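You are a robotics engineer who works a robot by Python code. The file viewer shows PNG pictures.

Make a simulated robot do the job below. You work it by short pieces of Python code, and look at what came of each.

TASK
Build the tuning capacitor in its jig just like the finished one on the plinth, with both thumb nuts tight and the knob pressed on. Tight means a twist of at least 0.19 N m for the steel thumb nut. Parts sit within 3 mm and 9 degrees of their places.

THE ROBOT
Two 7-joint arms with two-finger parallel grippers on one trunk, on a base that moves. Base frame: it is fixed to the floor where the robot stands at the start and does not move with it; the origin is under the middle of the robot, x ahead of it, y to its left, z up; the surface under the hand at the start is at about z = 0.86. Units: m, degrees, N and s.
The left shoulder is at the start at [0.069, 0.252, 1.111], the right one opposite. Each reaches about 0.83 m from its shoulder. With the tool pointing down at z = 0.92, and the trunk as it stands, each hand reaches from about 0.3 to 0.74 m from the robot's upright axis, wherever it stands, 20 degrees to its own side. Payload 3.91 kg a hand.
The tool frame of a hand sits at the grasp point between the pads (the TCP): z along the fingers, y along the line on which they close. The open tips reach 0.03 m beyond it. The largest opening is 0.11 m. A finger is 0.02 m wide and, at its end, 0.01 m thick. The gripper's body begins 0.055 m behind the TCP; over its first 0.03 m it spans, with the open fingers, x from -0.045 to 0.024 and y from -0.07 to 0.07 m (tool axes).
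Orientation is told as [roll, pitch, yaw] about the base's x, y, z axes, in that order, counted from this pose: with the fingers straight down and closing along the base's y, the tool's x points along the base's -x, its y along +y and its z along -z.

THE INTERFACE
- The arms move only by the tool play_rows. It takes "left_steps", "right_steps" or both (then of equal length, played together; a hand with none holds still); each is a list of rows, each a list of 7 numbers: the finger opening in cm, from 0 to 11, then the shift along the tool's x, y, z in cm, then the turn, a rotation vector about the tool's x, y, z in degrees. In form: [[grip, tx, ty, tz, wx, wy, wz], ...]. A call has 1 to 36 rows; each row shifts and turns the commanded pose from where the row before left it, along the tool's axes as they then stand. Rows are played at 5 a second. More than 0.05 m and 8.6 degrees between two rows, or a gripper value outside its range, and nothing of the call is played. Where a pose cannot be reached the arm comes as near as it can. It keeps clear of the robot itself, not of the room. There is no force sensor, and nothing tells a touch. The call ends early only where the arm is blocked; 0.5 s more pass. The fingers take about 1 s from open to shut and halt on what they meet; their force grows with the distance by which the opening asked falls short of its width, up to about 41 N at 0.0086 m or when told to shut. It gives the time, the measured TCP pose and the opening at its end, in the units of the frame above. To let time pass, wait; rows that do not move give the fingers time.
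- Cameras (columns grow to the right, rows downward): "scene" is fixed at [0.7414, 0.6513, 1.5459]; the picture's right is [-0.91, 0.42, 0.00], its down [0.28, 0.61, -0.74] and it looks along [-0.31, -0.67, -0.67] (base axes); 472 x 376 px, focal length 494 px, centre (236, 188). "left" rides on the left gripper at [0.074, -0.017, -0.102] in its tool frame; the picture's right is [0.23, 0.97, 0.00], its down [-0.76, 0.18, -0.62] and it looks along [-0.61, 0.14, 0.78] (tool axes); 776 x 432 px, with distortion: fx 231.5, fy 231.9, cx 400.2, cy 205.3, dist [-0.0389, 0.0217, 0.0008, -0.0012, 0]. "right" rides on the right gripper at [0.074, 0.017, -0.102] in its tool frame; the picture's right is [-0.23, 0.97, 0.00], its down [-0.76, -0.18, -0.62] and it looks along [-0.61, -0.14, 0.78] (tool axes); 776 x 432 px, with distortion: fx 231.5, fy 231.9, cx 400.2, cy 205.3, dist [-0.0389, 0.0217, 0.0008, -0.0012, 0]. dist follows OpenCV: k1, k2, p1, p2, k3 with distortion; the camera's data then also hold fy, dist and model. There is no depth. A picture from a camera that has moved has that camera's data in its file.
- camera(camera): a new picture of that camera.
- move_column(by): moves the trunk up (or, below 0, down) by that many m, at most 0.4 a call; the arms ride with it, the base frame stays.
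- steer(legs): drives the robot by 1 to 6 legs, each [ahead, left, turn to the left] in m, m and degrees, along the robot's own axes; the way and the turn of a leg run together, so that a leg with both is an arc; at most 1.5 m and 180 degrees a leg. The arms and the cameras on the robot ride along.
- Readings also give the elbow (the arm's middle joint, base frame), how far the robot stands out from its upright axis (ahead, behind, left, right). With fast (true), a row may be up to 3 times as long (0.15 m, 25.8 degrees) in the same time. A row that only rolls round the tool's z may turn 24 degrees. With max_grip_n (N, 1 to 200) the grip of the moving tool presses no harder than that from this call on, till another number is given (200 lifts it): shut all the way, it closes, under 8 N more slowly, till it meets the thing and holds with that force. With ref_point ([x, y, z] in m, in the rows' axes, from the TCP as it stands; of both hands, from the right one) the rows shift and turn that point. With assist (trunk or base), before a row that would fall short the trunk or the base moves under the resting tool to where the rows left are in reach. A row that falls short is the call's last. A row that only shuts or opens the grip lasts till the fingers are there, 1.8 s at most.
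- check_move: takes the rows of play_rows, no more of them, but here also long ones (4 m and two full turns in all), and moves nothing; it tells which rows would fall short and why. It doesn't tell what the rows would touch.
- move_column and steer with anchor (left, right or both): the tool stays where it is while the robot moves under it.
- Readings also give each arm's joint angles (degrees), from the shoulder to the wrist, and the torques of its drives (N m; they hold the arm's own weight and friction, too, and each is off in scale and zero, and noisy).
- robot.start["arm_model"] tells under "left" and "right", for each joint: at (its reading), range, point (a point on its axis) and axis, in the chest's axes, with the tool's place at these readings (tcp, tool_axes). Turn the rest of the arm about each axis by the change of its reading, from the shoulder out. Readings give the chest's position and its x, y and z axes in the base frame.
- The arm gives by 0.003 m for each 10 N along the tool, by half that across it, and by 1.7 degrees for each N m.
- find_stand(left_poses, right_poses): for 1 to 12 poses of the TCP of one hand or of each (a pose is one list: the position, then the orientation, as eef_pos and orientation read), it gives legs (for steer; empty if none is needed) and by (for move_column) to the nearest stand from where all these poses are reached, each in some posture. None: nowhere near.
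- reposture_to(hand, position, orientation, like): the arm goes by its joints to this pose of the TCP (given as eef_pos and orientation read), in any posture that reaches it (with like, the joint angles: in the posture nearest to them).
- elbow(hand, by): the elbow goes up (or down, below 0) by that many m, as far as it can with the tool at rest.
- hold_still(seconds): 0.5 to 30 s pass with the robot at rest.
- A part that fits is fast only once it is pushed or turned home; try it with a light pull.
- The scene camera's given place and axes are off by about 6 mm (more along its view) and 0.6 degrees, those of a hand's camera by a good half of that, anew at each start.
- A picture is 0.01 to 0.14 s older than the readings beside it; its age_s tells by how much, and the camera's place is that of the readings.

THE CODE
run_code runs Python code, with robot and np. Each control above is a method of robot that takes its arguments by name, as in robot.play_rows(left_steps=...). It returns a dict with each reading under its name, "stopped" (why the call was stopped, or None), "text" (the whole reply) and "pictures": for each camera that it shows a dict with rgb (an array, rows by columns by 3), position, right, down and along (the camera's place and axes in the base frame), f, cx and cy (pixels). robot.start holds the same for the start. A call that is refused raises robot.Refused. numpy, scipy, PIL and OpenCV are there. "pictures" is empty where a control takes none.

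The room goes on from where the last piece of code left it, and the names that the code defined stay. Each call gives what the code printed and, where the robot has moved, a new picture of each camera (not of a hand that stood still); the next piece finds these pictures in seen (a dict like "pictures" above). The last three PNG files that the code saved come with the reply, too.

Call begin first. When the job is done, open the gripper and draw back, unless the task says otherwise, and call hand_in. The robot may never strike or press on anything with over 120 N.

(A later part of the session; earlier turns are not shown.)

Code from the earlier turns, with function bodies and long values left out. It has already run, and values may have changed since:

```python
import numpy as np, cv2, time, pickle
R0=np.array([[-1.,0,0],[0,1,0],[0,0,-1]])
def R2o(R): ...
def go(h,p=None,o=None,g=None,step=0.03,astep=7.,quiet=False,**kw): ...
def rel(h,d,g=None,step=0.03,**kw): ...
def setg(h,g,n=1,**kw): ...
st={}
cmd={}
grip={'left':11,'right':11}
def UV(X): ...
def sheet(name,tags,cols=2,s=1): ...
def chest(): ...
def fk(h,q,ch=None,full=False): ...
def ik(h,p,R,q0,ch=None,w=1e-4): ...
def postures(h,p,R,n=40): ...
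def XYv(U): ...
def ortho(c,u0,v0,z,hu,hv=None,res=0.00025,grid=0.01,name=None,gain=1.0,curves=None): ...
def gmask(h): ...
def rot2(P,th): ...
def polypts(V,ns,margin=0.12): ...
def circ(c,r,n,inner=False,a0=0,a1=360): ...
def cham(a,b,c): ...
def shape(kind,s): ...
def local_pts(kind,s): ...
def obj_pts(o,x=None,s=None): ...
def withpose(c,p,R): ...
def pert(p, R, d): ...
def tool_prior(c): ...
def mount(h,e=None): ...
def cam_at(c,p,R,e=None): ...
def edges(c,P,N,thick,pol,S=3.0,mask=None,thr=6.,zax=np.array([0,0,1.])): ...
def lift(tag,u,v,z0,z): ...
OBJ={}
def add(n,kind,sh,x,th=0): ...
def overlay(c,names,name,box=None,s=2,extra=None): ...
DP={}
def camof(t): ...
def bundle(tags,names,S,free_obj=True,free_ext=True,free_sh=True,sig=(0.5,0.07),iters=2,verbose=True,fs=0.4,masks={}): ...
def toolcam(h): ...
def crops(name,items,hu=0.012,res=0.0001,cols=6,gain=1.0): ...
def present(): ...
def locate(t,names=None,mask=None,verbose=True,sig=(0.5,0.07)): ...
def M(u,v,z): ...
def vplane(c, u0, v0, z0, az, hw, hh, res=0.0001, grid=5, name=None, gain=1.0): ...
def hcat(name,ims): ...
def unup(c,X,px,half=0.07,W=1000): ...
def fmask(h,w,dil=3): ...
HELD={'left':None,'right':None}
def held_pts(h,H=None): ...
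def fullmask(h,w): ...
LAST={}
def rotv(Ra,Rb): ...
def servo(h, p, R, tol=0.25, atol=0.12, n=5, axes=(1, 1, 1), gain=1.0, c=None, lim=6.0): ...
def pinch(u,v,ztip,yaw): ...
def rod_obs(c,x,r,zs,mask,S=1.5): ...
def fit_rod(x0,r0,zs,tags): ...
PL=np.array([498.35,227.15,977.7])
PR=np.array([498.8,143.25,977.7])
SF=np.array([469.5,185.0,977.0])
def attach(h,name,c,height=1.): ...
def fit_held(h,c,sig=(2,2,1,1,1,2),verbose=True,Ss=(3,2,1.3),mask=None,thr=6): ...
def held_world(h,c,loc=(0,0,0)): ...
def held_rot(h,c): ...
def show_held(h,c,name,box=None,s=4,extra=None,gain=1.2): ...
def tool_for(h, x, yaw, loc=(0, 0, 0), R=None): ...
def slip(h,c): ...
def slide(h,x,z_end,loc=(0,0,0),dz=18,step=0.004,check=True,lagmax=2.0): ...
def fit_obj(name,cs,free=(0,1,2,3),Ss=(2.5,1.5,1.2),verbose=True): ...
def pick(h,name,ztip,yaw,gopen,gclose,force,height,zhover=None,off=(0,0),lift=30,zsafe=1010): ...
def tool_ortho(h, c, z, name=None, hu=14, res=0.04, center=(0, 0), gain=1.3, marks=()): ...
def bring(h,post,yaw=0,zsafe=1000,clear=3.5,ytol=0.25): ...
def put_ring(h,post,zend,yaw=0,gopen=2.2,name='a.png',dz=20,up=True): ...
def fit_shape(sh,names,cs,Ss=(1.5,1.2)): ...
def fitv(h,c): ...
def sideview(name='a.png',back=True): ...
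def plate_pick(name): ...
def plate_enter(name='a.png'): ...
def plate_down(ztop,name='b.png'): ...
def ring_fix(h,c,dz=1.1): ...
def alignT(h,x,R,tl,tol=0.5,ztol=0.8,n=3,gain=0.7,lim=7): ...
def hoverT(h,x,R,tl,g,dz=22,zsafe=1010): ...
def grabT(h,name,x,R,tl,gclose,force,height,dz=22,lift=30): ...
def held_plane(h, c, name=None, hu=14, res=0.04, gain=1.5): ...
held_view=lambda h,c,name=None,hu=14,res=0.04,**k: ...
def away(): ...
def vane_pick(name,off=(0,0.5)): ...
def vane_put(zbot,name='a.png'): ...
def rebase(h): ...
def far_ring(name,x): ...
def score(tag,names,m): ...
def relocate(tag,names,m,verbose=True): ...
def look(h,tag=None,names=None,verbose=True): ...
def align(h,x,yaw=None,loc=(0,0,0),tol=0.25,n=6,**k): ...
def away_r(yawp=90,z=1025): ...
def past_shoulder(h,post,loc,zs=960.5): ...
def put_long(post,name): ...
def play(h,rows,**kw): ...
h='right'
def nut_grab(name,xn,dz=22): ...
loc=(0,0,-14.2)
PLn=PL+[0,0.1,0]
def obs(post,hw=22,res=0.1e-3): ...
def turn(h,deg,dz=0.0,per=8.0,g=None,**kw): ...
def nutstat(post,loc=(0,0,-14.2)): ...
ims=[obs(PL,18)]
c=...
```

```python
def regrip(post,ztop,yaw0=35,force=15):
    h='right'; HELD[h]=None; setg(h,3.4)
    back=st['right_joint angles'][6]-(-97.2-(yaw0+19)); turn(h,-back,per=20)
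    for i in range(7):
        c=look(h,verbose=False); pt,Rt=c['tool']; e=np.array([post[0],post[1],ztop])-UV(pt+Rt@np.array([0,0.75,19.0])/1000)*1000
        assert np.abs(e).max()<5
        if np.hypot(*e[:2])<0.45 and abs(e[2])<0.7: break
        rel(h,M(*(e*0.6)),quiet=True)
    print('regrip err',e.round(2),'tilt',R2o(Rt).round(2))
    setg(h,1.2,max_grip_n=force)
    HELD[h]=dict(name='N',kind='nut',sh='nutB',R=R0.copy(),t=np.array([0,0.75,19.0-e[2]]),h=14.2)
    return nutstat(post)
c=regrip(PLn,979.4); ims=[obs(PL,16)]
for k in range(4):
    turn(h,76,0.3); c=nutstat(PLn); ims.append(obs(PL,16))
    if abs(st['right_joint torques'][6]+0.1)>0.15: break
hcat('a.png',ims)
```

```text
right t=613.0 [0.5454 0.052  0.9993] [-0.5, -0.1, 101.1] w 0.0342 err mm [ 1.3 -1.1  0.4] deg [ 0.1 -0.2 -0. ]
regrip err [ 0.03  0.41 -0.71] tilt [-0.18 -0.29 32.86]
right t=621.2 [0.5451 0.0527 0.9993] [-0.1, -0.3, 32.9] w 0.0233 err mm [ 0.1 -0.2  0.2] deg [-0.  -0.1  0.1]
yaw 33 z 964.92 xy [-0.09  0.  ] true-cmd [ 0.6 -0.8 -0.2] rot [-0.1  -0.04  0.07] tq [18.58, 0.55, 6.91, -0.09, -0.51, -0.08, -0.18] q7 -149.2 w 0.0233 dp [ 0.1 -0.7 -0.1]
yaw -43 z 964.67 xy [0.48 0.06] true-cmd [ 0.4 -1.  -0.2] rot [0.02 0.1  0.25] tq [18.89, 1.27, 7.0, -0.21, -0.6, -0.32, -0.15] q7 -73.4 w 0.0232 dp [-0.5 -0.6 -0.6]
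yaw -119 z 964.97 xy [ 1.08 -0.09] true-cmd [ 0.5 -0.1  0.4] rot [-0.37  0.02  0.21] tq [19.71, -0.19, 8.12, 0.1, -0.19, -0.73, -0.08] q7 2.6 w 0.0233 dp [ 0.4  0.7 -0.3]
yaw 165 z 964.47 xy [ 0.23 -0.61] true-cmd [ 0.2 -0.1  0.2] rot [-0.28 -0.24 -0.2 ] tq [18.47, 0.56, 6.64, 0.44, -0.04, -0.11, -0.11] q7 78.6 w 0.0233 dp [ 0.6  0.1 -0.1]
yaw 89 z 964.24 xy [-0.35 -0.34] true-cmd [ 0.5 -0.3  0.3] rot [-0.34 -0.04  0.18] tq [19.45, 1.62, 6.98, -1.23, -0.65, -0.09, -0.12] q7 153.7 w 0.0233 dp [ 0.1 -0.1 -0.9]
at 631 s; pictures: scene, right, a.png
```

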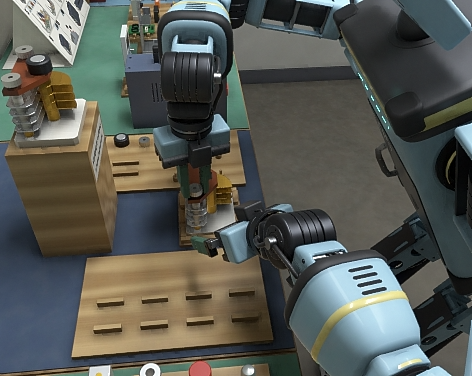

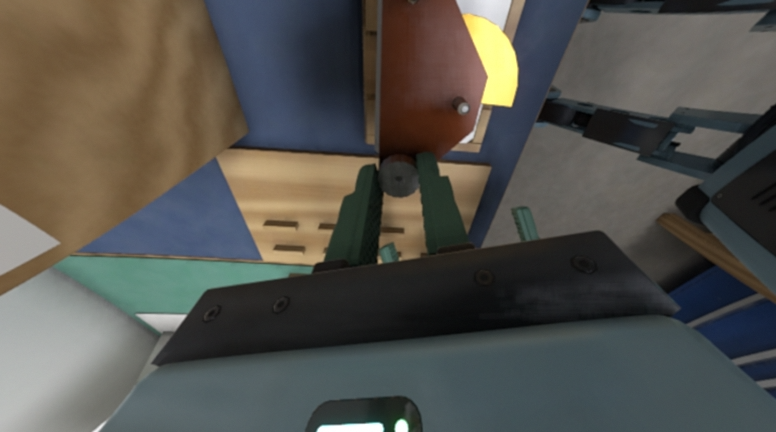

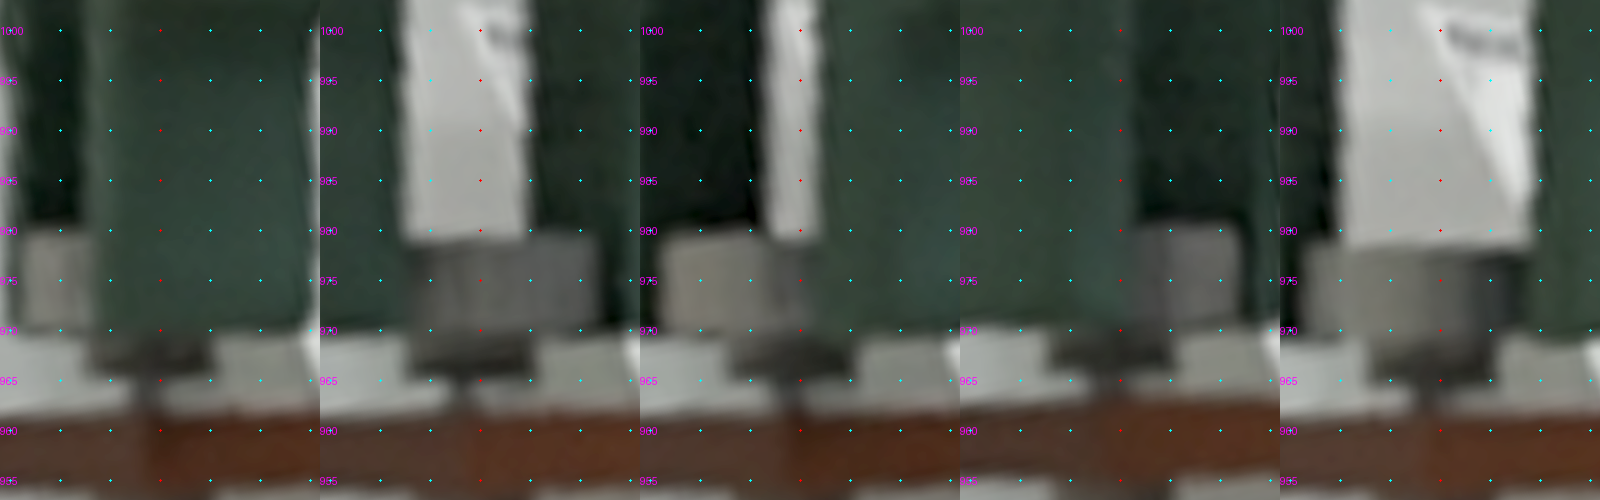

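```python
c=nutstat(PLn)
im=obs(PL,22); im.save('o.png')
print({k:v for k,v in st.items() if k not in('pictures','text')})
```

```text
yaw 89 z 964.24 xy [-0.36 -0.33] true-cmd [ 0.5 -0.3  0.3] rot [-0.33 -0.04  0.18] tq [19.45, 1.62, 6.98, -1.23, -0.65, -0.09, -0.12] q7 153.7 w 0.0233 dp [ 0.1 -0.  -0.9]
{'stopped': None, 'time': 630.7, 'left_eef_pos': [0.5174, 0.1537, 0.9638], 'left_orientation': [0.2, -51.8, -82.2], 'left_grip_width': 0.1102, 'left_joint angles': [101.9, 68.1, -80.7, 140.8, 69.4, -40.1, 15.3], 'left_joint torques': [10.96, 2.65, 6.15, 1.11, -0.13, 0.8, -0.09], 'left_elbow': [0.4763, 0.611, 1.0798], 'right_eef_pos': [0.5462, 0.0523, 0.9998], 'right_orientation': [-0.3, 0.2, 89.0], 'right_grip_width': 0.0233, 'right_joint angles': [130.7, 5.4, -92.7, 87.9, -78.0, 88.9, 153.7], 'right_joint torques': [19.45, 1.62, 6.98, -1.23, -0.65, -0.09, -0.12], 'right_elbow': [0.3763, -0.2068, 1.1899], 'trunk travel left (down, up)': [-0.38, 0.134], 'robot x, y, heading': [0.0908, 0.1651, -19.7], 'stands out': [0.527, 0.297, 0.613, 0.319], 'chest position': [0.138, 0.1474, 1.1274], 'chest axes': [[0.8293, -0.2946, -0.4749], [0.3347, 0.9423, -0.0001], [0.4475, -0.1589, 0.88]], 'arm_model': {'left': {'at': [-2.74, 129.29, 47.32, 102.92, 123.6, -90.22, 38.86], 'range': [[-66.0, 170.0], [-23.0, 147.0], [-147.0, 147.0], [2.0, 144.0], [-164.0, 164.0], [-115.0, 115.0], [-172.0, 172.0]], 'point': [[0.02, 0.182, 0.0], [0.02, 0.252, 0.0], [0.023, 0.3293, 0.0631], [0.0512, 0.4956, 0.2266], [0.1236, 0.4535, 0.2861], [0.2656, 0.3226, 0.3657], [0.2923, 0.3226, 0.3176]], 'axis': [[0.0, -1.0, 0.0], [0.9989, 0.0, -0.0478], [-0.0303, -0.774, -0.6325], [0.7092, 0.4293, -0.5592], [-0.6797, 0.6268, -0.3809], [-0.5482, -0.7792, -0.3039], [-0.4846, -0.0002, 0.8747]], 'slides': [False, False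, False, False, False, False, False], 'tcp': [0.3577, 0.3226, 0.1995], 'tool_axes': [[-0.8747, -0.0007, -0.4846], [-0.0007, 1.0, -0.0002], [0.4846, 0.0002, -0.8747]]}, 'right': {'at': [129.55, 29.29, -64.74, 108.09, -70.11, 115.16, -94.47], 'range': [[-66.0, 170.0], [-23.0, 147.0], [-147.0, 147.0], [2.0, 144.0], [-164.0, 164.0], [-115.0, 115.0], [-172.0, 172.0]], 'point': [[0.02, -0.182, 0.0], [0.02, -0.252, 0.0], [0.0871, -0.3008, 0.0554], [0.2459, -0.3912, 0.2031], [0.2517, -0.3091, 0.2648], [0.2218, -0.1208, 0.3501], [0.2485, -0.1207, 0.3019]], 'axis': [[0.0, -1.0, 0.0], [0.6367, 0.0, -0.7711], [0.6725, -0.4893, 0.5553], [-0.7368, -0.3722, 0.5644], [-0.1428, 0.9017, 0.4082], [-0.872, 0.0804, -0.4828], [0.4844, 0.0012, -0.8748]], 'slides': [False, False, False, False, False, False, False], 'tcp': [0.3139, -0.1205, 0.1838], 'tool_axes': [[-0.8748, 0.0025, -0.4844], [0.0016, 1.0, 0.0023], [0.4844, 0.0012, -0.8748]]}}, 'taken': '', "left joints allow a turn about the tool's z of": [190.0, -160.0], "right joints allow a turn about the tool's z of": [20.0, -320.0], 'right hand out of reach, approached as far as the arm can': "row 1 (row 1: the arm would meet the robot's body; short by 0.019 m and 6.0 degrees)"}
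at 631 s; pictures: o.png
```

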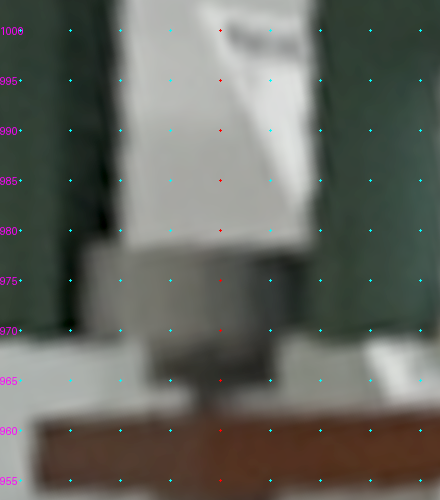

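```python
c=regrip(PLn,978.3)
ims=[obs(PL,16)]
for k in range(4):
    turn('right',76,0.25); c=nutstat(PLn); ims.append(obs(PL,16))
    if abs(st['right_joint torques'][6]+0.12)>0.25: break
hcat('o.png',ims)
```

```text
right t=631.2 [0.5481 0.0519 0.999 ] [-0.4, 0.1, 88.8] w 0.0341 err mm [ 3.1 -1.   1.1] deg [-0.2 -0.2 -0. ]
regrip err [-0.03 -0.22 -0.24] tilt [-0.32 -0.48 33.42]
right t=636.9 [0.5457 0.0536 0.9979] [-0.3, -0.4, 33.5] w 0.0242 err mm [0.7 0.8 0.9] deg [-0.1 -0.3 -0.1]
yaw 33 z 963.79 xy [0.35 0.83] true-cmd [0.9 0.2 0.3] rot [-0.2  -0.28 -0.18] tq [18.57, 0.59, 6.04, 0.62, 0.03, 0.61, -0.19] q7 -149.6 w 0.0242 dp [ 0.5 -0.4 -0.7]
yaw -42 z 963.71 xy [ 0.9  -0.09] true-cmd [ 0.6 -0.9  0.4] rot [-0.28 -0.2   0.13] tq [18.36, -0.71, 6.76, 1.43, 0.4, -0.1, -0.08] q7 -73.7 w 0.0242 dp [-0.2 -0.3 -0. ]
yaw -118 z 964.10 xy [ 0.94 -0.58] true-cmd [ 0.2 -0.5  1.1] rot [-0.29 -0.13  0.  ] tq [18.69, -0.32, 6.85, 0.44, -0.17, -0.24, -0.12] q7 2.0 w 0.0241 dp [ 0.3  0.1 -0.1]
yaw 165 z 964.00 xy [ 0.02 -0.69] true-cmd [ 0.2 -0.   1.2] rot [-0.15  0.26 -0.13] tq [19.59, 1.29, 7.53, -0.55, -0.7, -0.22, -0.14] q7 77.7 w 0.0241 dp [ 0.6  0.4 -0.4]
yaw 90 z 963.85 xy [ 0.11 -1.98] true-cmd [ 0.9 -1.8  1.3] rot [-0.29  0.04 -0.01] tq [19.88, -0.52, 7.69, -0.23, -0.02, -0.57, -0.07] q7 153.2 w 0.0234 dp [ 0.1  0.3 -0.9]
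at 647 s; pictures: scene, o.png
```

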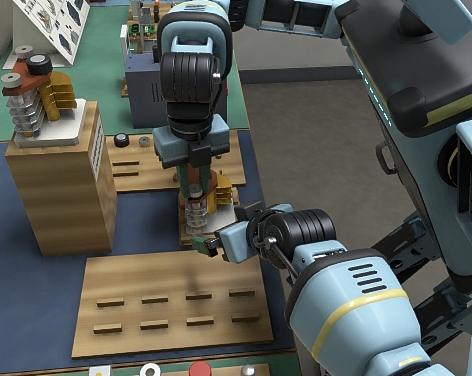

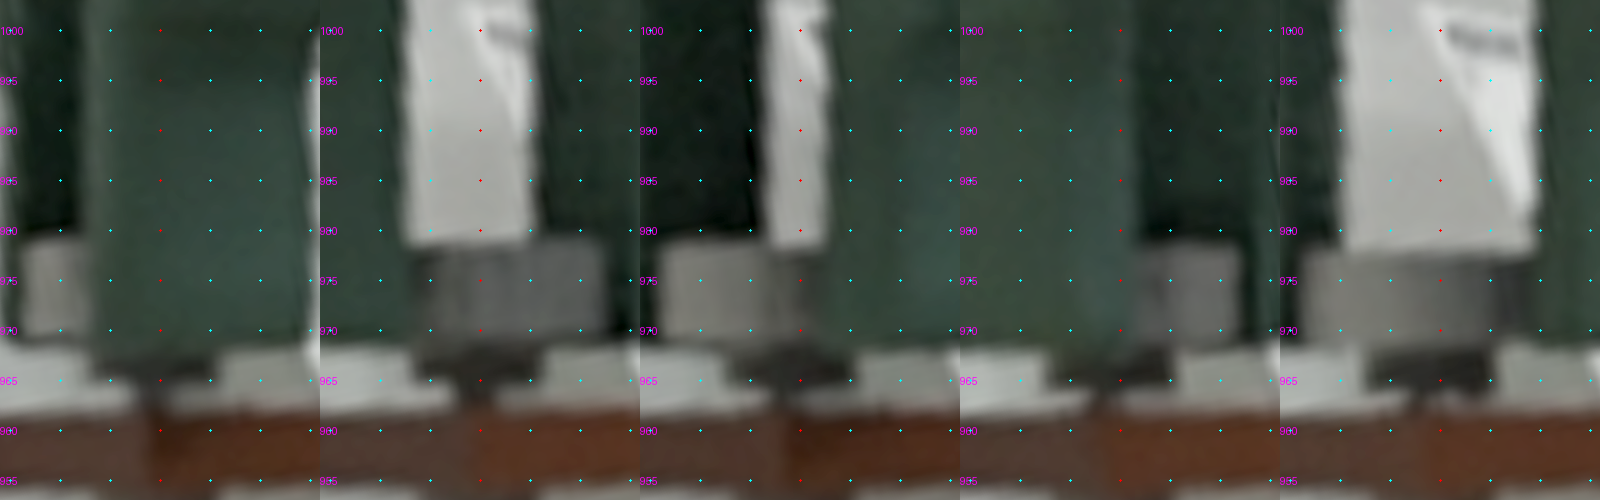

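```python
c=regrip(PLn,977.9)
ims=[obs(PL,16)]
for k in range(4):
    turn('right',76,0.15); c=nutstat(PLn); ims.append(obs(PL,16))
    if abs(st['right_joint torques'][6]+0.12)>0.25: break
hcat('o.png',ims)
```

```text
right t=647.5 [0.5469 0.0529 0.9976] [-0.2, 0.1, 89.6] w 0.0341 err mm [1.9 0.1 1.6] deg [-0.2  0.  -0. ]
regrip err [ 0.83  0.34 -0.33] tilt [-0.19 -0.32 33.94]
right t=655.2 [0.5467 0.0529 0.999 ] [-0.1, -0.3, 34.1] w 0.0243 err mm [ 1.3 -0.7  4. ] deg [-0.  -0.1 -0. ]
yaw 34 z 963.99 xy [0.47 0.76] true-cmd [ 1.1 -0.7  2.5] rot [-0.08 -0.04 -0.14] tq [18.26, -0.25, 6.86, 0.96, -0.06, -0.12, -0.12] q7 -150.5 w 0.0243 dp [-0.5 -0.6 -1.5]
yaw -42 z 963.30 xy [1.17 0.  ] true-cmd [ 0.9 -1.6  2. ] rot [-0.33  0.05 -0.18] tq [18.48, -1.61, 6.94, 0.67, -0.09, -0.69, -0.05] q7 -74.3 w 0.0243 dp [-0.5 -0.3 -0.1]
yaw -118 z 963.40 xy [ 0.98 -0.15] true-cmd [ 0.2 -1.   2.2] rot [-0.3  -0.08  0.05] tq [19.1, -0.46, 7.26, -0.27, -0.67, -1.17, -0.08] q7 1.4 w 0.0241 dp [ 0.5  0.2 -0.3]
yaw 166 z 963.16 xy [ 1.74 -0.51] true-cmd [ 1.7 -0.7  2.1] rot [-0.2  -0.02 -0.32] tq [17.77, -1.65, 7.83, 0.94, 0.4, -0.64, -0.1] q7 77.4 w 0.0235 dp [ 0.4  0.2 -0.2]
yaw 90 z 962.46 xy [ 0.03 -0.95] true-cmd [ 0.7 -1.5  1.6] rot [-0.54  0.06  0.07] tq [18.88, -1.19, 7.61, -0.27, -0.03, -1.08, -0.1] q7 152.7 w 0.0233 dp [ 0.5 -0.4 -0.5]
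at 665 s; pictures: scene, o.png
```

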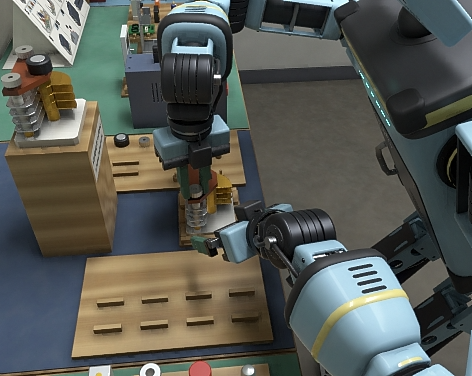

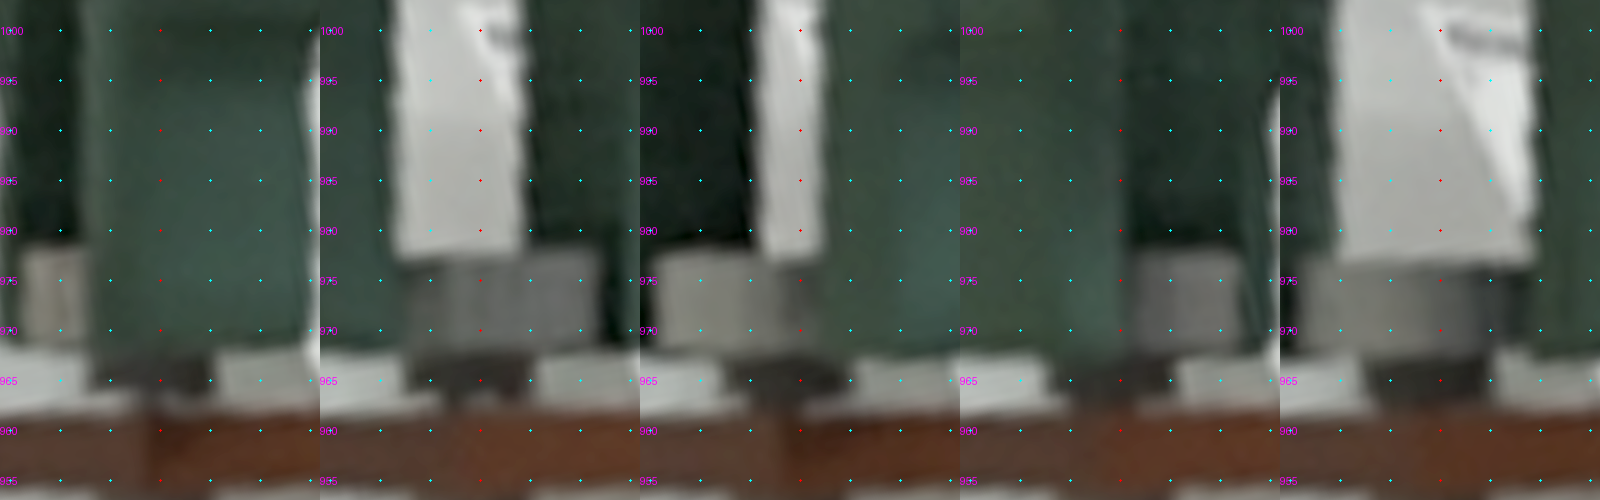

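```python
c=regrip(PLn,977.2)
ims=[obs(PL,16)]
def tq():
    r=st; return r['right_joint torques'][6], r['right_joint angles'][6], r['right_orientation'][2], round(R2o(cmd['right'][1])[2],1), r['right_grip_width']
for k in range(12):
    turn('right',24,0.0); print(k,tq())
    if abs(st['right_joint torques'][6]+0.12)>0.22: break
c=nutstat(PLn); ims.append(obs(PL,16))
hcat('o.png',ims)
```

```text
right t=665.9 [0.547  0.0548 0.9977] [-0.4, 0.0, 90.2] w 0.0345 err mm [1.6 1.2 3.3] deg [-0.1 -0.2  0.1]
regrip err [-0.16  0.25 -0.39] tilt [-0.43 -0.56 34.17]
right t=671.4 [0.5445 0.053  0.9978] [-0.2, -0.6, 34.3] w 0.0245 err mm [-0.5 -0.1  3.7] deg [ 0.1 -0.4  0.1]
yaw 34 z 963.02 xy [-0.15  0.16] true-cmd [ 0.4 -0.8  2.5] rot [-0.07 -0.37  0.02] tq [18.79, 0.44, 6.98, 0.9, -0.22, -0.11, -0.09] q7 -150.4 w 0.0245 dp [ 0.1 -1.3 -0.4]
0 (-0.07, -126.5, 10.2, np.float64(10.2), 0.0245)
1 (-0.11, -102.7, -13.6, np.float64(-13.8), 0.0245)
2 (-0.07, -78.7, -37.4, np.float64(-37.8), 0.0245)
3 (-0.09, -54.7, -61.6, np.float64(-61.8), 0.0245)
4 (-0.06, -30.7, -85.5, np.float64(-85.8), 0.0245)
5 (-0.05, -6.8, -109.6, np.float64(-109.8), 0.0245)
6 (-0.08, 17.4, -133.7, np.float64(-133.8), 0.0245)
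7 (-0.04, 41.6, -157.8, np.float64(-157.8), 0.0241)
8 (-0.16, 65.2, 178.4, np.float64(178.2), 0.0241)
9 (-0.11, 88.9, 154.4, np.float64(154.2), 0.024)
10 (-0.1, 113.1, 130.2, np.float64(130.2), 0.0233)
11 (-0.01, 136.8, 106.2, np.float64(106.2), 0.0233)
yaw 106 z 962.46 xy [-0.63 -0.92] true-cmd [ 0.1 -0.8  1.9] rot [-0.38 -0.1  -0.15] tq [19.63, 0.87, 8.02, -0.25, -0.1, -0.16, -0.01] q7 136.8 w 0.0233 dp [-0.3 -0.  -0.8]
at 684 s; pictures: scene, right, o.png
```

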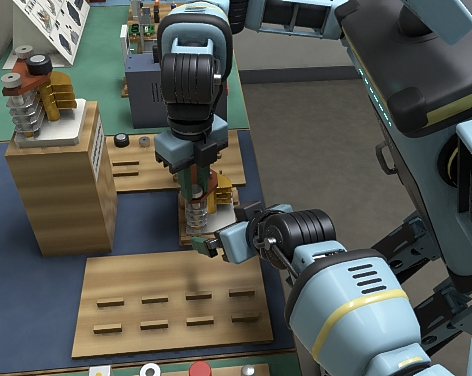

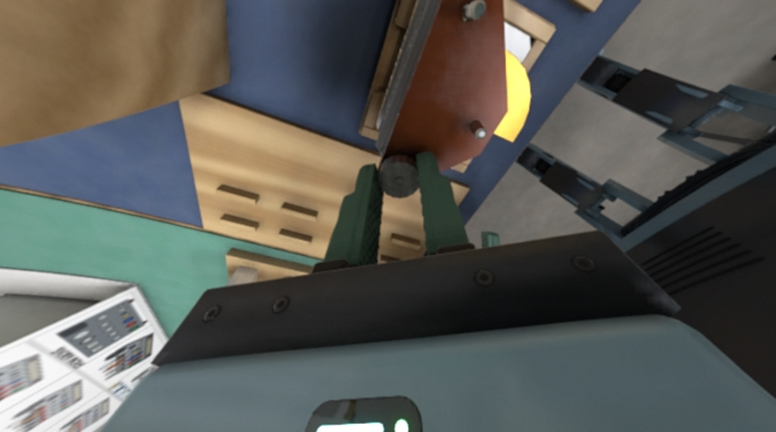

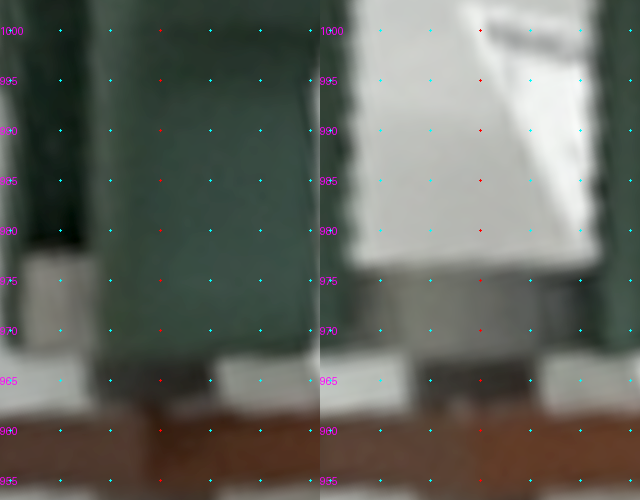

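```python
HELD['right']=None; setg('right',3.4)
im=obs(PL,22,res=0.06e-3); im.save('o.png')
c=look('right',verbose=False)
from PIL import Image
Image.fromarray(c['rgb']).crop((340,110,470,230)).resize((1040,960),Image.BICUBIC).save('o2.png')
```

```text
right t=685.2 [0.5456 0.0519 0.9978] [-0.3, 0.3, 106.2] w 0.0342 err mm [ 0.6 -1.2  3.7] deg [-0.3 -0.1 -0. ]
at 685 s; pictures: scene, right, o.png, o2.png
```

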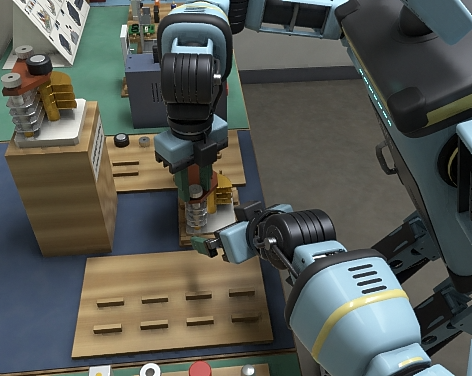

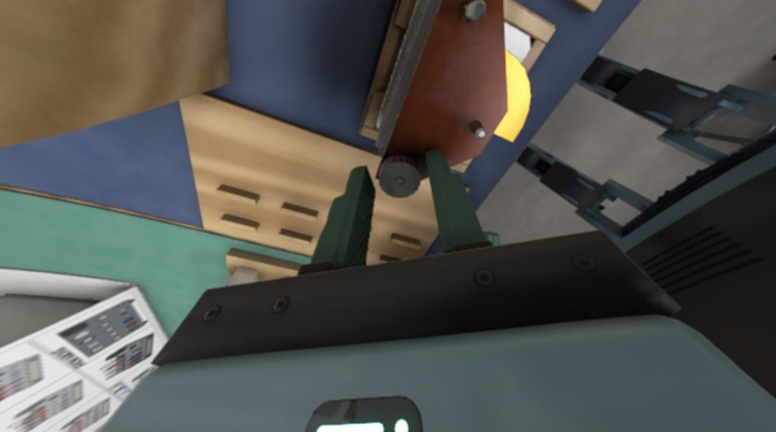

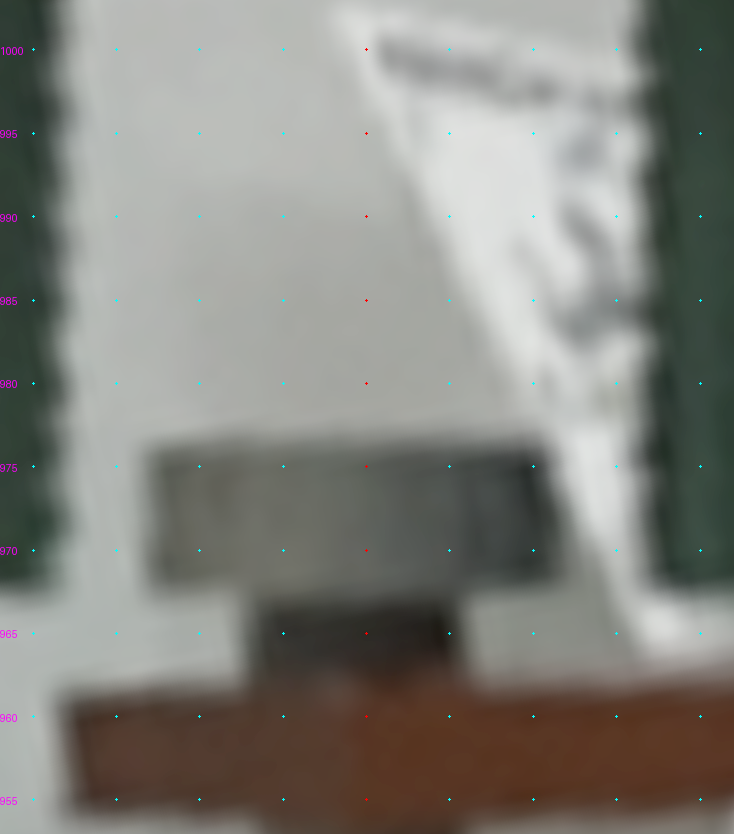

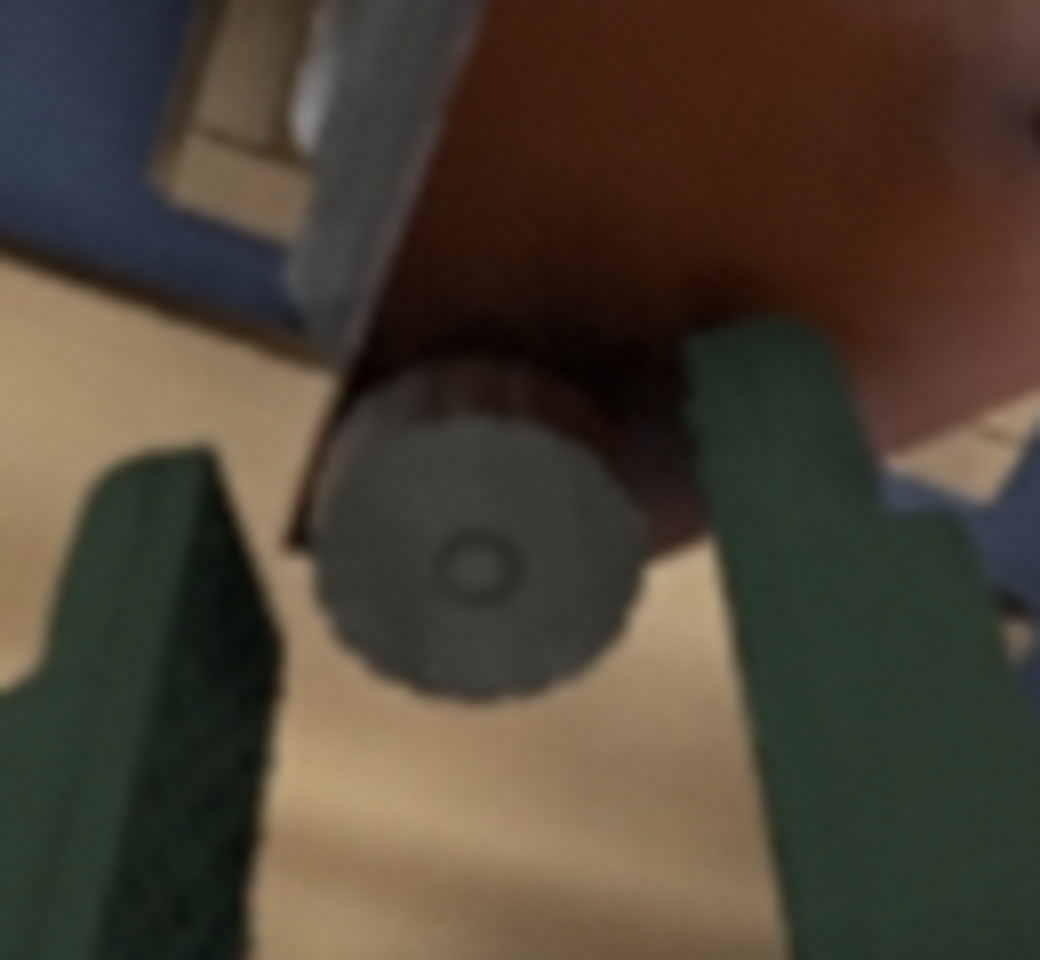

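```python
c=regrip(PLn,977.0)
ims=[obs(PL,16)]
for k in range(16):
    turn('right',16,0.0); print(k,tq())
    if abs(st['right_joint torques'][6]+0.09)>0.22: break
c=nutstat(PLn); ims.append(obs(PL,16))
hcat('o.png',ims)
```

```text
right t=685.5 [0.5456 0.0519 0.9978] [-0.3, 0.3, 106.2] w 0.0342 err mm [ 0.6 -1.2  3.7] deg [-0.3 -0.1 -0. ]
regrip err [-0.31 -0.57  0.05] tilt [-0.16 -0.05 34.4 ]
right t=693.4 [0.5455 0.0517 0.9971] [-0.3, -0.3, 34.5] w 0.0234 err mm [ 0.3 -2.1  3.2] deg [-0.2 -0.2  0.3]
yaw 34 z 962.88 xy [-0.31 -0.12] true-cmd [ 0.4 -1.7  2.1] rot [-0.23 -0.22  0.23] tq [18.71, 0.96, 6.93, 0.16, -0.6, -0.11, -0.13] q7 -150.8 w 0.0234 dp [ 0.1 -0.7 -0.6]
0 (-0.03, -135.1, 18.7, np.float64(18.2), 0.0233)
1 (-0.04, -119.1, 2.7, np.float64(2.2), 0.0234)
2 (-0.04, -103.0, -13.4, np.float64(-13.8), 0.0233)
3 (-0.18, -86.6, -29.6, np.float64(-29.8), 0.0234)
4 (-0.01, -71.0, -45.5, np.float64(-45.8), 0.0233)
5 (0.0, -54.9, -61.5, np.float64(-61.8), 0.0233)
6 (0.0, -38.7, -77.8, np.float64(-77.8), 0.0234)
7 (0.0, -22.9, -93.5, np.float64(-93.8), 0.0233)
8 (0.0, -6.9, -109.6, np.float64(-109.8), 0.0234)
9 (0.01, 9.1, -125.6, np.float64(-125.8), 0.0234)
10 (0.0, 24.9, -141.4, np.float64(-141.8), 0.0234)
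11 (0.02, 41.0, -157.5, np.float64(-157.8), 0.0234)
12 (-0.01, 56.7, -173.4, np.float64(-173.8), 0.0242)
13 (-0.08, 73.1, 170.3, np.float64(170.2), 0.0237)
14 (0.05, 88.9, 154.6, np.float64(154.2), 0.0233)
15 (0.08, 104.7, 138.6, np.float64(138.2), 0.0233)
yaw 139 z 962.88 xy [ 0.44 -1.15] true-cmd [ 0.8 -1.4  2.1] rot [-0.52 -0.12  0.54] tq [18.74, -0.85, 7.38, 0.14, 0.04, -0.63, 0.08] q7 104.7 w 0.0233 dp [ 0.7  0.4 -1.1]
at 705 s; pictures: scene, right, o.png
```

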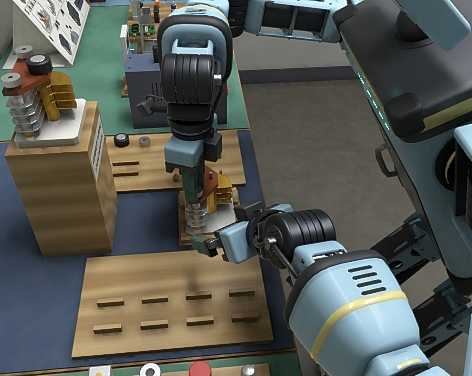

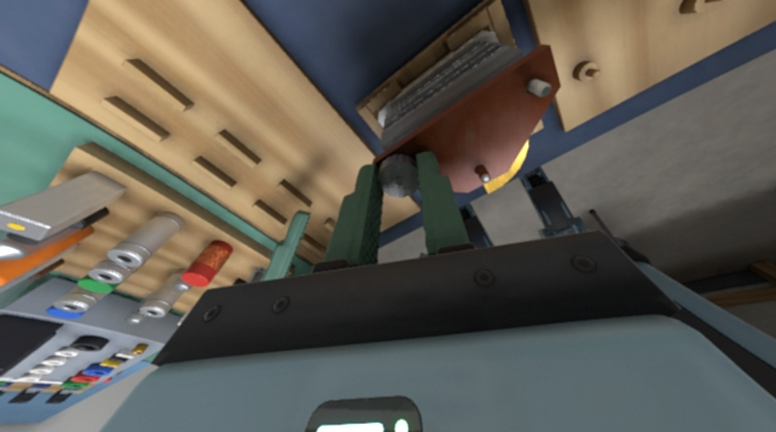

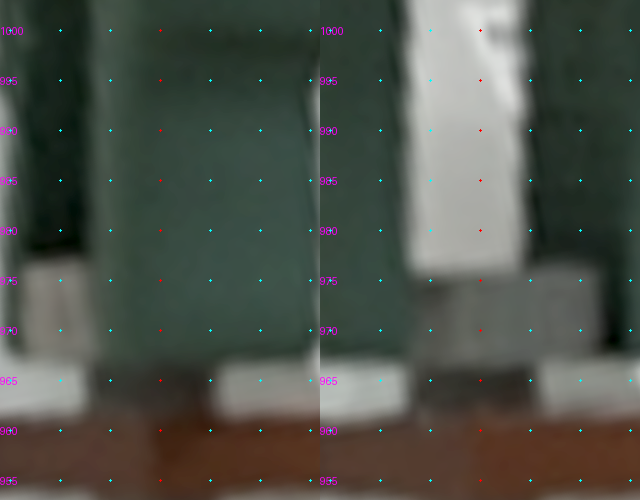

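```python
for k in range(2):
    turn('right',10,0.0); print(k,tq())
setg('right',1.2,max_grip_n=25); print(tq())
for k in range(4):
    turn('right',10,0.0); print(k,tq())
    if abs(st['right_joint torques'][6]+0.09)>0.4: break
c=nutstat(PLn)
```

```text
0 (0.03, 114.8, 128.7, np.float64(128.2), 0.024)
1 (-0.02, 125.0, 118.3, np.float64(118.2), 0.0241)
right t=707.2 [0.5448 0.0512 0.9973] [-0.3, 0.4, 118.3] w 0.024 err mm [-0.4 -2.6  3.4] deg [-0.3 -0.2  0.1]
(-0.1, 125.0, 118.3, np.float64(118.2), 0.024)
0 (-0.11, 135.1, 108.1, np.float64(108.2), 0.0234)
1 (0.05, 144.3, 98.8, np.float64(98.2), 0.0234)
2 (0.09, 154.0, 88.9, np.float64(88.2), 0.0234)
3 (0.14, 164.3, 78.6, np.float64(78.2), 0.0236)
yaw 79 z 962.47 xy [-0.52  0.06] true-cmd [ 0.3 -1.1  1.7] rot [-0.06 -0.21  0.39] tq [18.14, 0.61, 6.35, -0.58, -0.06, 0.01, 0.14] q7 164.3 w 0.0236 dp [ 0.7  0.3 -0.8]
at 710 s; pictures: scene, right
```

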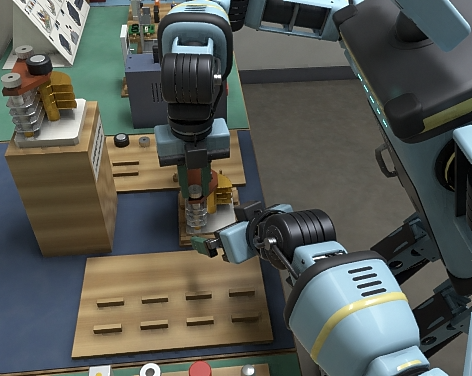

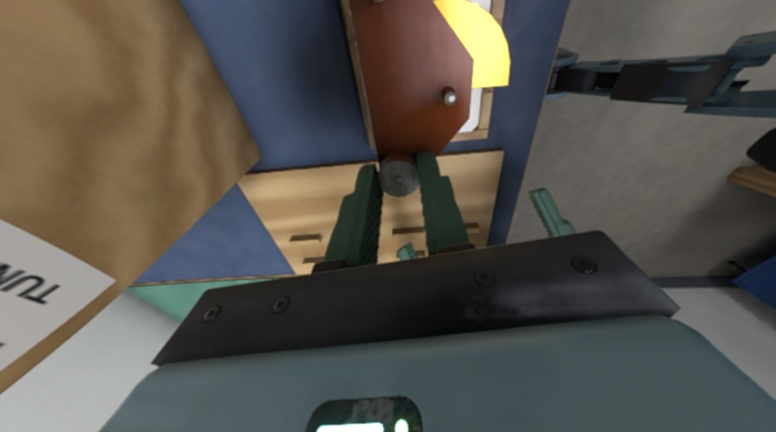

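```python
def regrip2(post,ztop,yaw0=35,force=15):
    h='right'; HELD[h]=None; setg(h,3.4)
    back=st['right_joint angles'][6]-(-97.2-(yaw0+19)); turn(h,-back,per=20)
    base=[]
    for k in range(3):
        turn(h,4); base.append(st['right_joint torques'][6])
    print('free cw baseline',base)
    for i in range(8):
        c=look(h,verbose=False); pt,Rt=c['tool']; e=np.array([post[0],post[1],ztop])-UV(pt+Rt@np.array([0,0.75,19.0])/1000)*1000
        assert np.abs(e).max()<5
        if np.hypot(*e[:2])<0.45 and abs(e[2])<0.7: break
        rel(h,M(*(e*0.6)),quiet=True)
    print('regrip err',e.round(2),'tilt',R2o(Rt).round(2))
    setg(h,1.2,max_grip_n=force)
    HELD[h]=dict(name='N',kind='nut',sh='nutB',R=R0.copy(),t=np.array([0,0.75,19.0-e[2]]),h=14.2)
    return nutstat(post)
c=regrip2(PLn,976.8,yaw0=-7,force=33)
print(tq())
for k in range(8):
    turn('right',5,0.0); print(k,tq())
    if abs(st['right_joint torques'][6]+0.09)>0.45: break
c=nutstat(PLn)
```

```text
right t=710.9 [0.5448 0.0517 0.9971] [-0.3, -0.1, 78.6] w 0.0338 err mm [-0.4 -2.1  3.2] deg [-0.1 -0.1  0.4]
free cw baseline [-0.14, -0.09, -0.08]
regrip err [ 0.54 -0.74 -0.22] tilt [  0.1   -0.43 -19.86]
right t=720.0 [0.5443 0.0531 0.9974] [0.1, -0.4, -20.1] w 0.0231 err mm [-0.5 -0.3  3.2] deg [-0.2 -0.2  0.1]
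yaw -20 z 962.74 xy [-0.39  0.72] true-cmd [-0.  -0.7  1.9] rot [-0.16 -0.18  0.3 ] tq [18.15, 0.02, 6.77, 0.78, 0.0, -0.06, -0.09] q7 -96.0 w 0.0231 dp [-0.1 -0.4 -1.2]
(-0.09, -96.0, -20.1, np.float64(-20.2), 0.0231)
0 (0.32, -91.8, -24.2, np.float64(-25.2), 0.0231)
1 (0.14, -86.9, -29.3, np.float64(-30.2), 0.0239)
2 (0.19, -81.6, -34.6, np.float64(-35.2), 0.0238)
3 (0.06, -76.6, -39.5, np.float64(-40.2), 0.0238)
4 (0.01, -71.4, -44.8, np.float64(-45.2), 0.0238)
5 (-0.07, -66.1, -50.3, np.float64(-50.2), 0.0231)
6 (0.0, -61.7, -54.6, np.float64(-55.2), 0.0228)
7 (0.33, -57.0, -59.2, np.float64(-60.2), 0.0229)
yaw -59 z 963.04 xy [0.15 0.06] true-cmd [ 0.2 -1.2  2.2] rot [0.06 0.03 1.15] tq [17.77, 0.27, 7.16, -0.18, -0.06, -0.31, 0.33] q7 -57.0 w 0.0229 dp [-0.2 -0.3 -0.5]
at 724 s; pictures: scene, right
```

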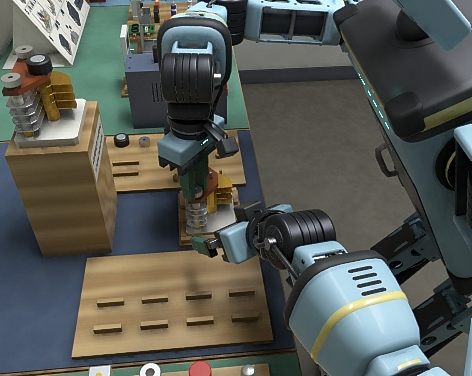

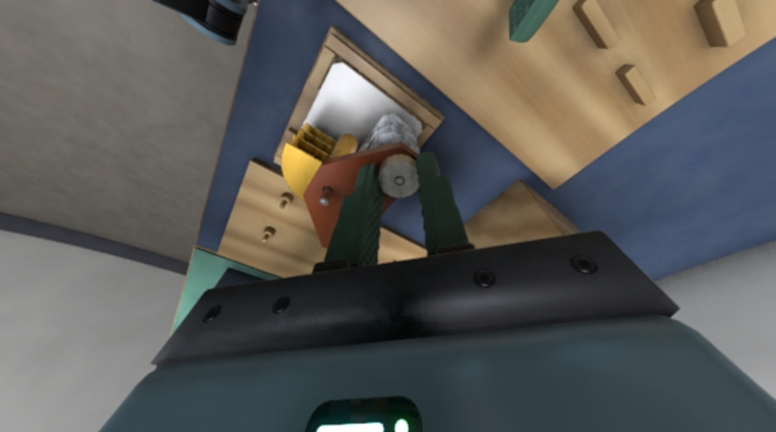

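```python
HELD['right']=None; setg('right',3.6)
rebase('right')
rel('right',M(0,0,45),step=0.01)
go('right',M(490,190,1060),-19)
c=look('right')
im=obs(PL,40); im.save('o.png')
print(OBJ['NA'],OBJ['K'],present())
```

```text
right t=725.0 [0.5448 0.0518 0.9971] [0.3, 0.1, -60.1] w 0.036 err mm [ 0.  -1.6  2.9] deg [0.1 0.  0.1]
right t=726.5 [0.5447 0.0533 1.0417] [0.3, 0.1, -60.1] w 0.036 err mm [0.1 1.3 0.2] deg [ 0. -0. -0.]
right t=728.2 [0.5251 0.0195 1.0603] [-0.1, -0.4, -19.1] w 0.036 err mm [-0.1 -0.6  0.3] deg [-0.2 -0.3 -0.1]
p497 tool UV [ 490.07  189.55 1059.76] o [ -0.12  -0.29 -19.07] true-cmd [ 0.07 -0.45 -0.24] dp [ 0.17 -0.47 -0.46  0.02  0.01  0.02] sd [0.19 0.15 0.1 ]
{'kind': 'nut', 'sh': 'nutA', 'x': array([606.5598, -51.2789, 884.6219,  -0.0792])} {'kind': 'disc', 'sh': 'cap', 'x': array([657.8016, -61.0587, 888.321 ,   0.3799])} ['lb', 'rb', 'base', 'NA', 'K']
at 728 s; pictures: scene, right, o.png
```

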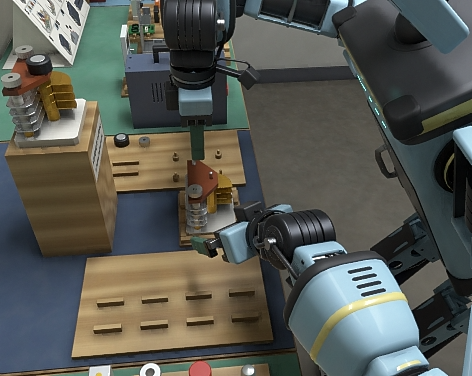

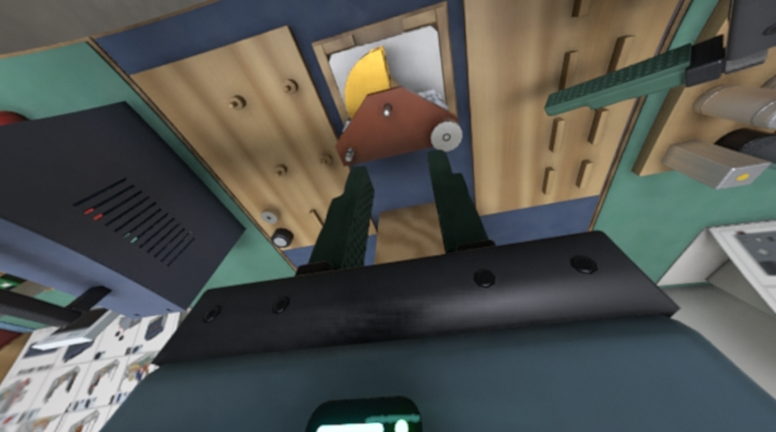

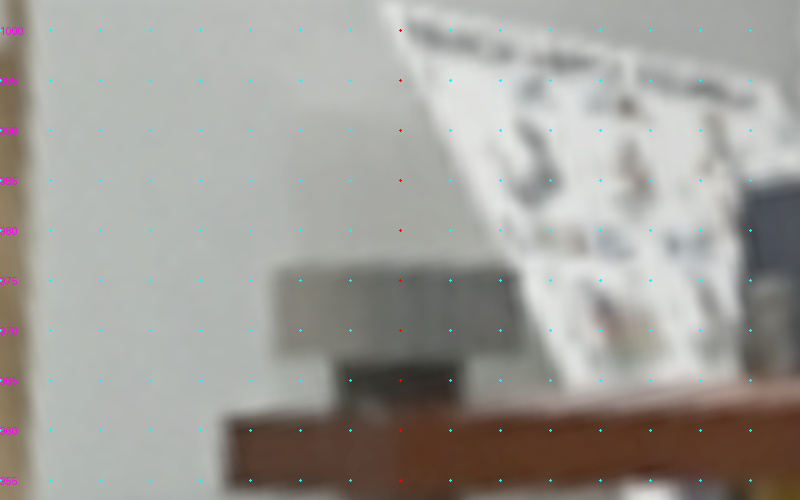

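```python
c=LAST['right']
def ringpts(P,r,n=16):
    t=np.linspace(0,2*np.pi,n,endpoint=False); return np.array([M(P[0]+r*np.cos(a_),P[1]+r*np.sin(a_),P[2]) for a_ in t])
ex=np.vstack([ringpts([*PL[:2],976.8],12.2),ringpts(PL,0.01,1),ringpts(PR,3.0,8),ringpts(SF,3.0,8)])
overlay(c,['base'],'o.png',box=(300,0,490,190),s=6,extra=ex)
keep=OBJ['base']['x'].copy()
fit_obj('base',[c],free=(0,1,3)); print(OBJ['base']['x']-keep); OBJ['base']['x']=keep
```

```text
base fit [472.96 184.75 882.64  -0.34] moved [-0.33 -0.    0.   -0.65] n 29 med 0.08
[-0.3336 -0.0005  0.     -0.6498]
at 728 s; pictures: o.png
```

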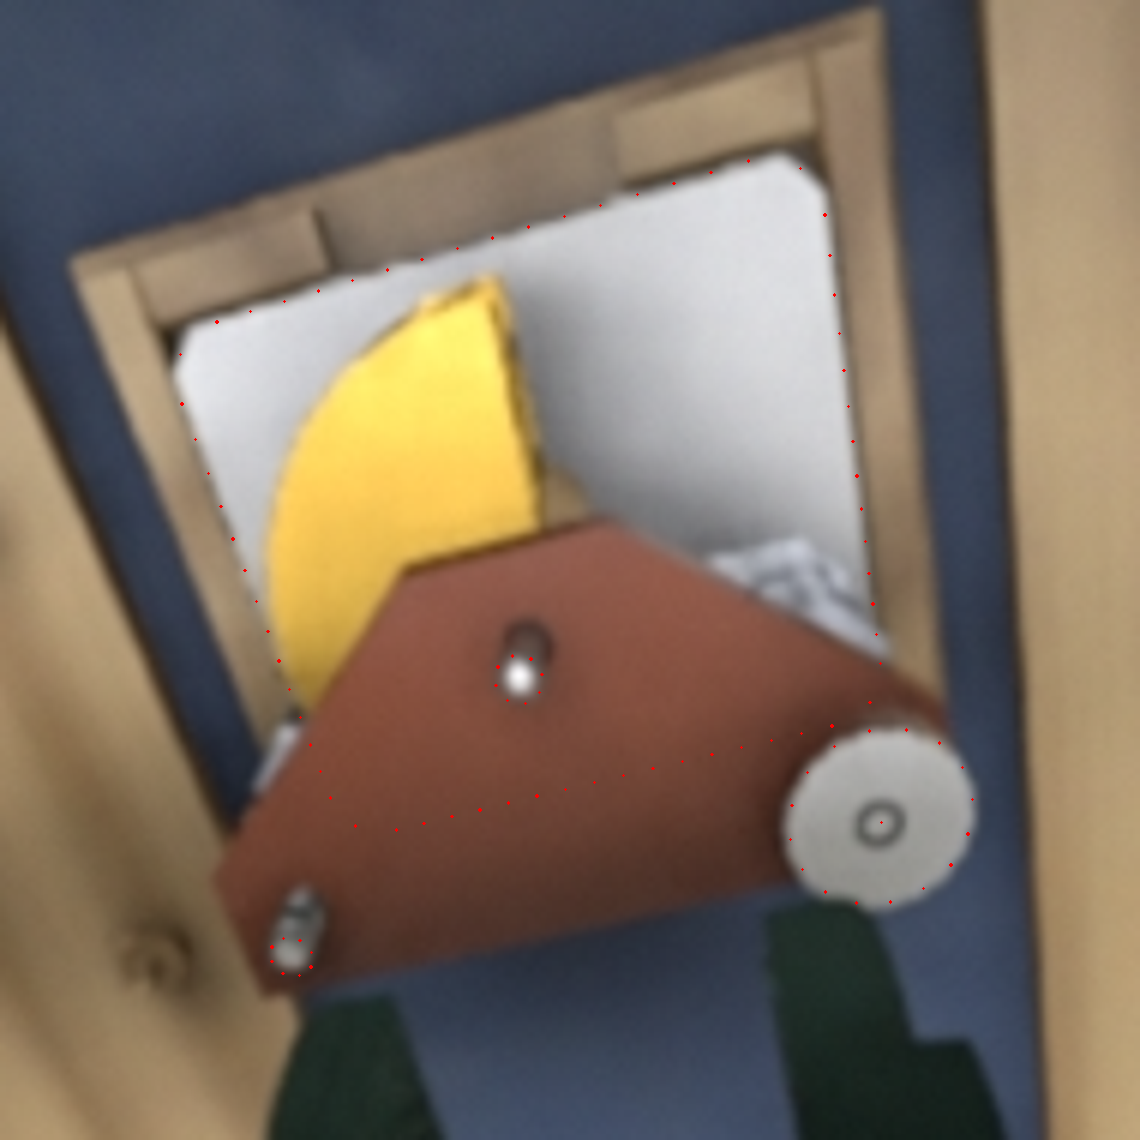

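```python
cs=[c]
nm=['lb','rb','NA','K']
for (u,v,z,y) in [(510,150,1022,-19),(495,130,1022,-109),(495,165,1022,50-19)]:
    go('right',M(u,v,z),y,g=7.0,quiet=True); cs.append(look('right',names=nm+['base']))
keep=OBJ['base']['x'].copy()
fit_obj('base',cs,free=(0,1,3)); print(OBJ['base']['x']-keep)
ims=[]
for c in cs:
    ims.append(vplane(c,*PR[:2],972,None,10,14,res=0.05e-3,gain=1.2))
hcat('o.png',ims)
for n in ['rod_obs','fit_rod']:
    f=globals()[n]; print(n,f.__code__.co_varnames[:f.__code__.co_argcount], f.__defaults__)
```

```text
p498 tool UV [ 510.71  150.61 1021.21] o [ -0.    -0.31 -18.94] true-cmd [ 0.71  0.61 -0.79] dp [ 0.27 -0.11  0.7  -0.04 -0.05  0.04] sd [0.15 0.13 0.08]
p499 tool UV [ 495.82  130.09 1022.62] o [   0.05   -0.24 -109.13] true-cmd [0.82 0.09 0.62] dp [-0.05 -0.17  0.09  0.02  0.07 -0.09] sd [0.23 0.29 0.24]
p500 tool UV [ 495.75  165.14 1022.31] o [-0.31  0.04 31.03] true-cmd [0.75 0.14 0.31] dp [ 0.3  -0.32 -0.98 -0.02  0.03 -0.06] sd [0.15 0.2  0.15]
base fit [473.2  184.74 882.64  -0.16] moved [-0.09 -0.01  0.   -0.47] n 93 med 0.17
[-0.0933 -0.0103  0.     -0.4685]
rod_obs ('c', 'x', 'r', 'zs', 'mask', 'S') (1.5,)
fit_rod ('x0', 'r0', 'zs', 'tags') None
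at 736 s; pictures: scene, right, o.png
```

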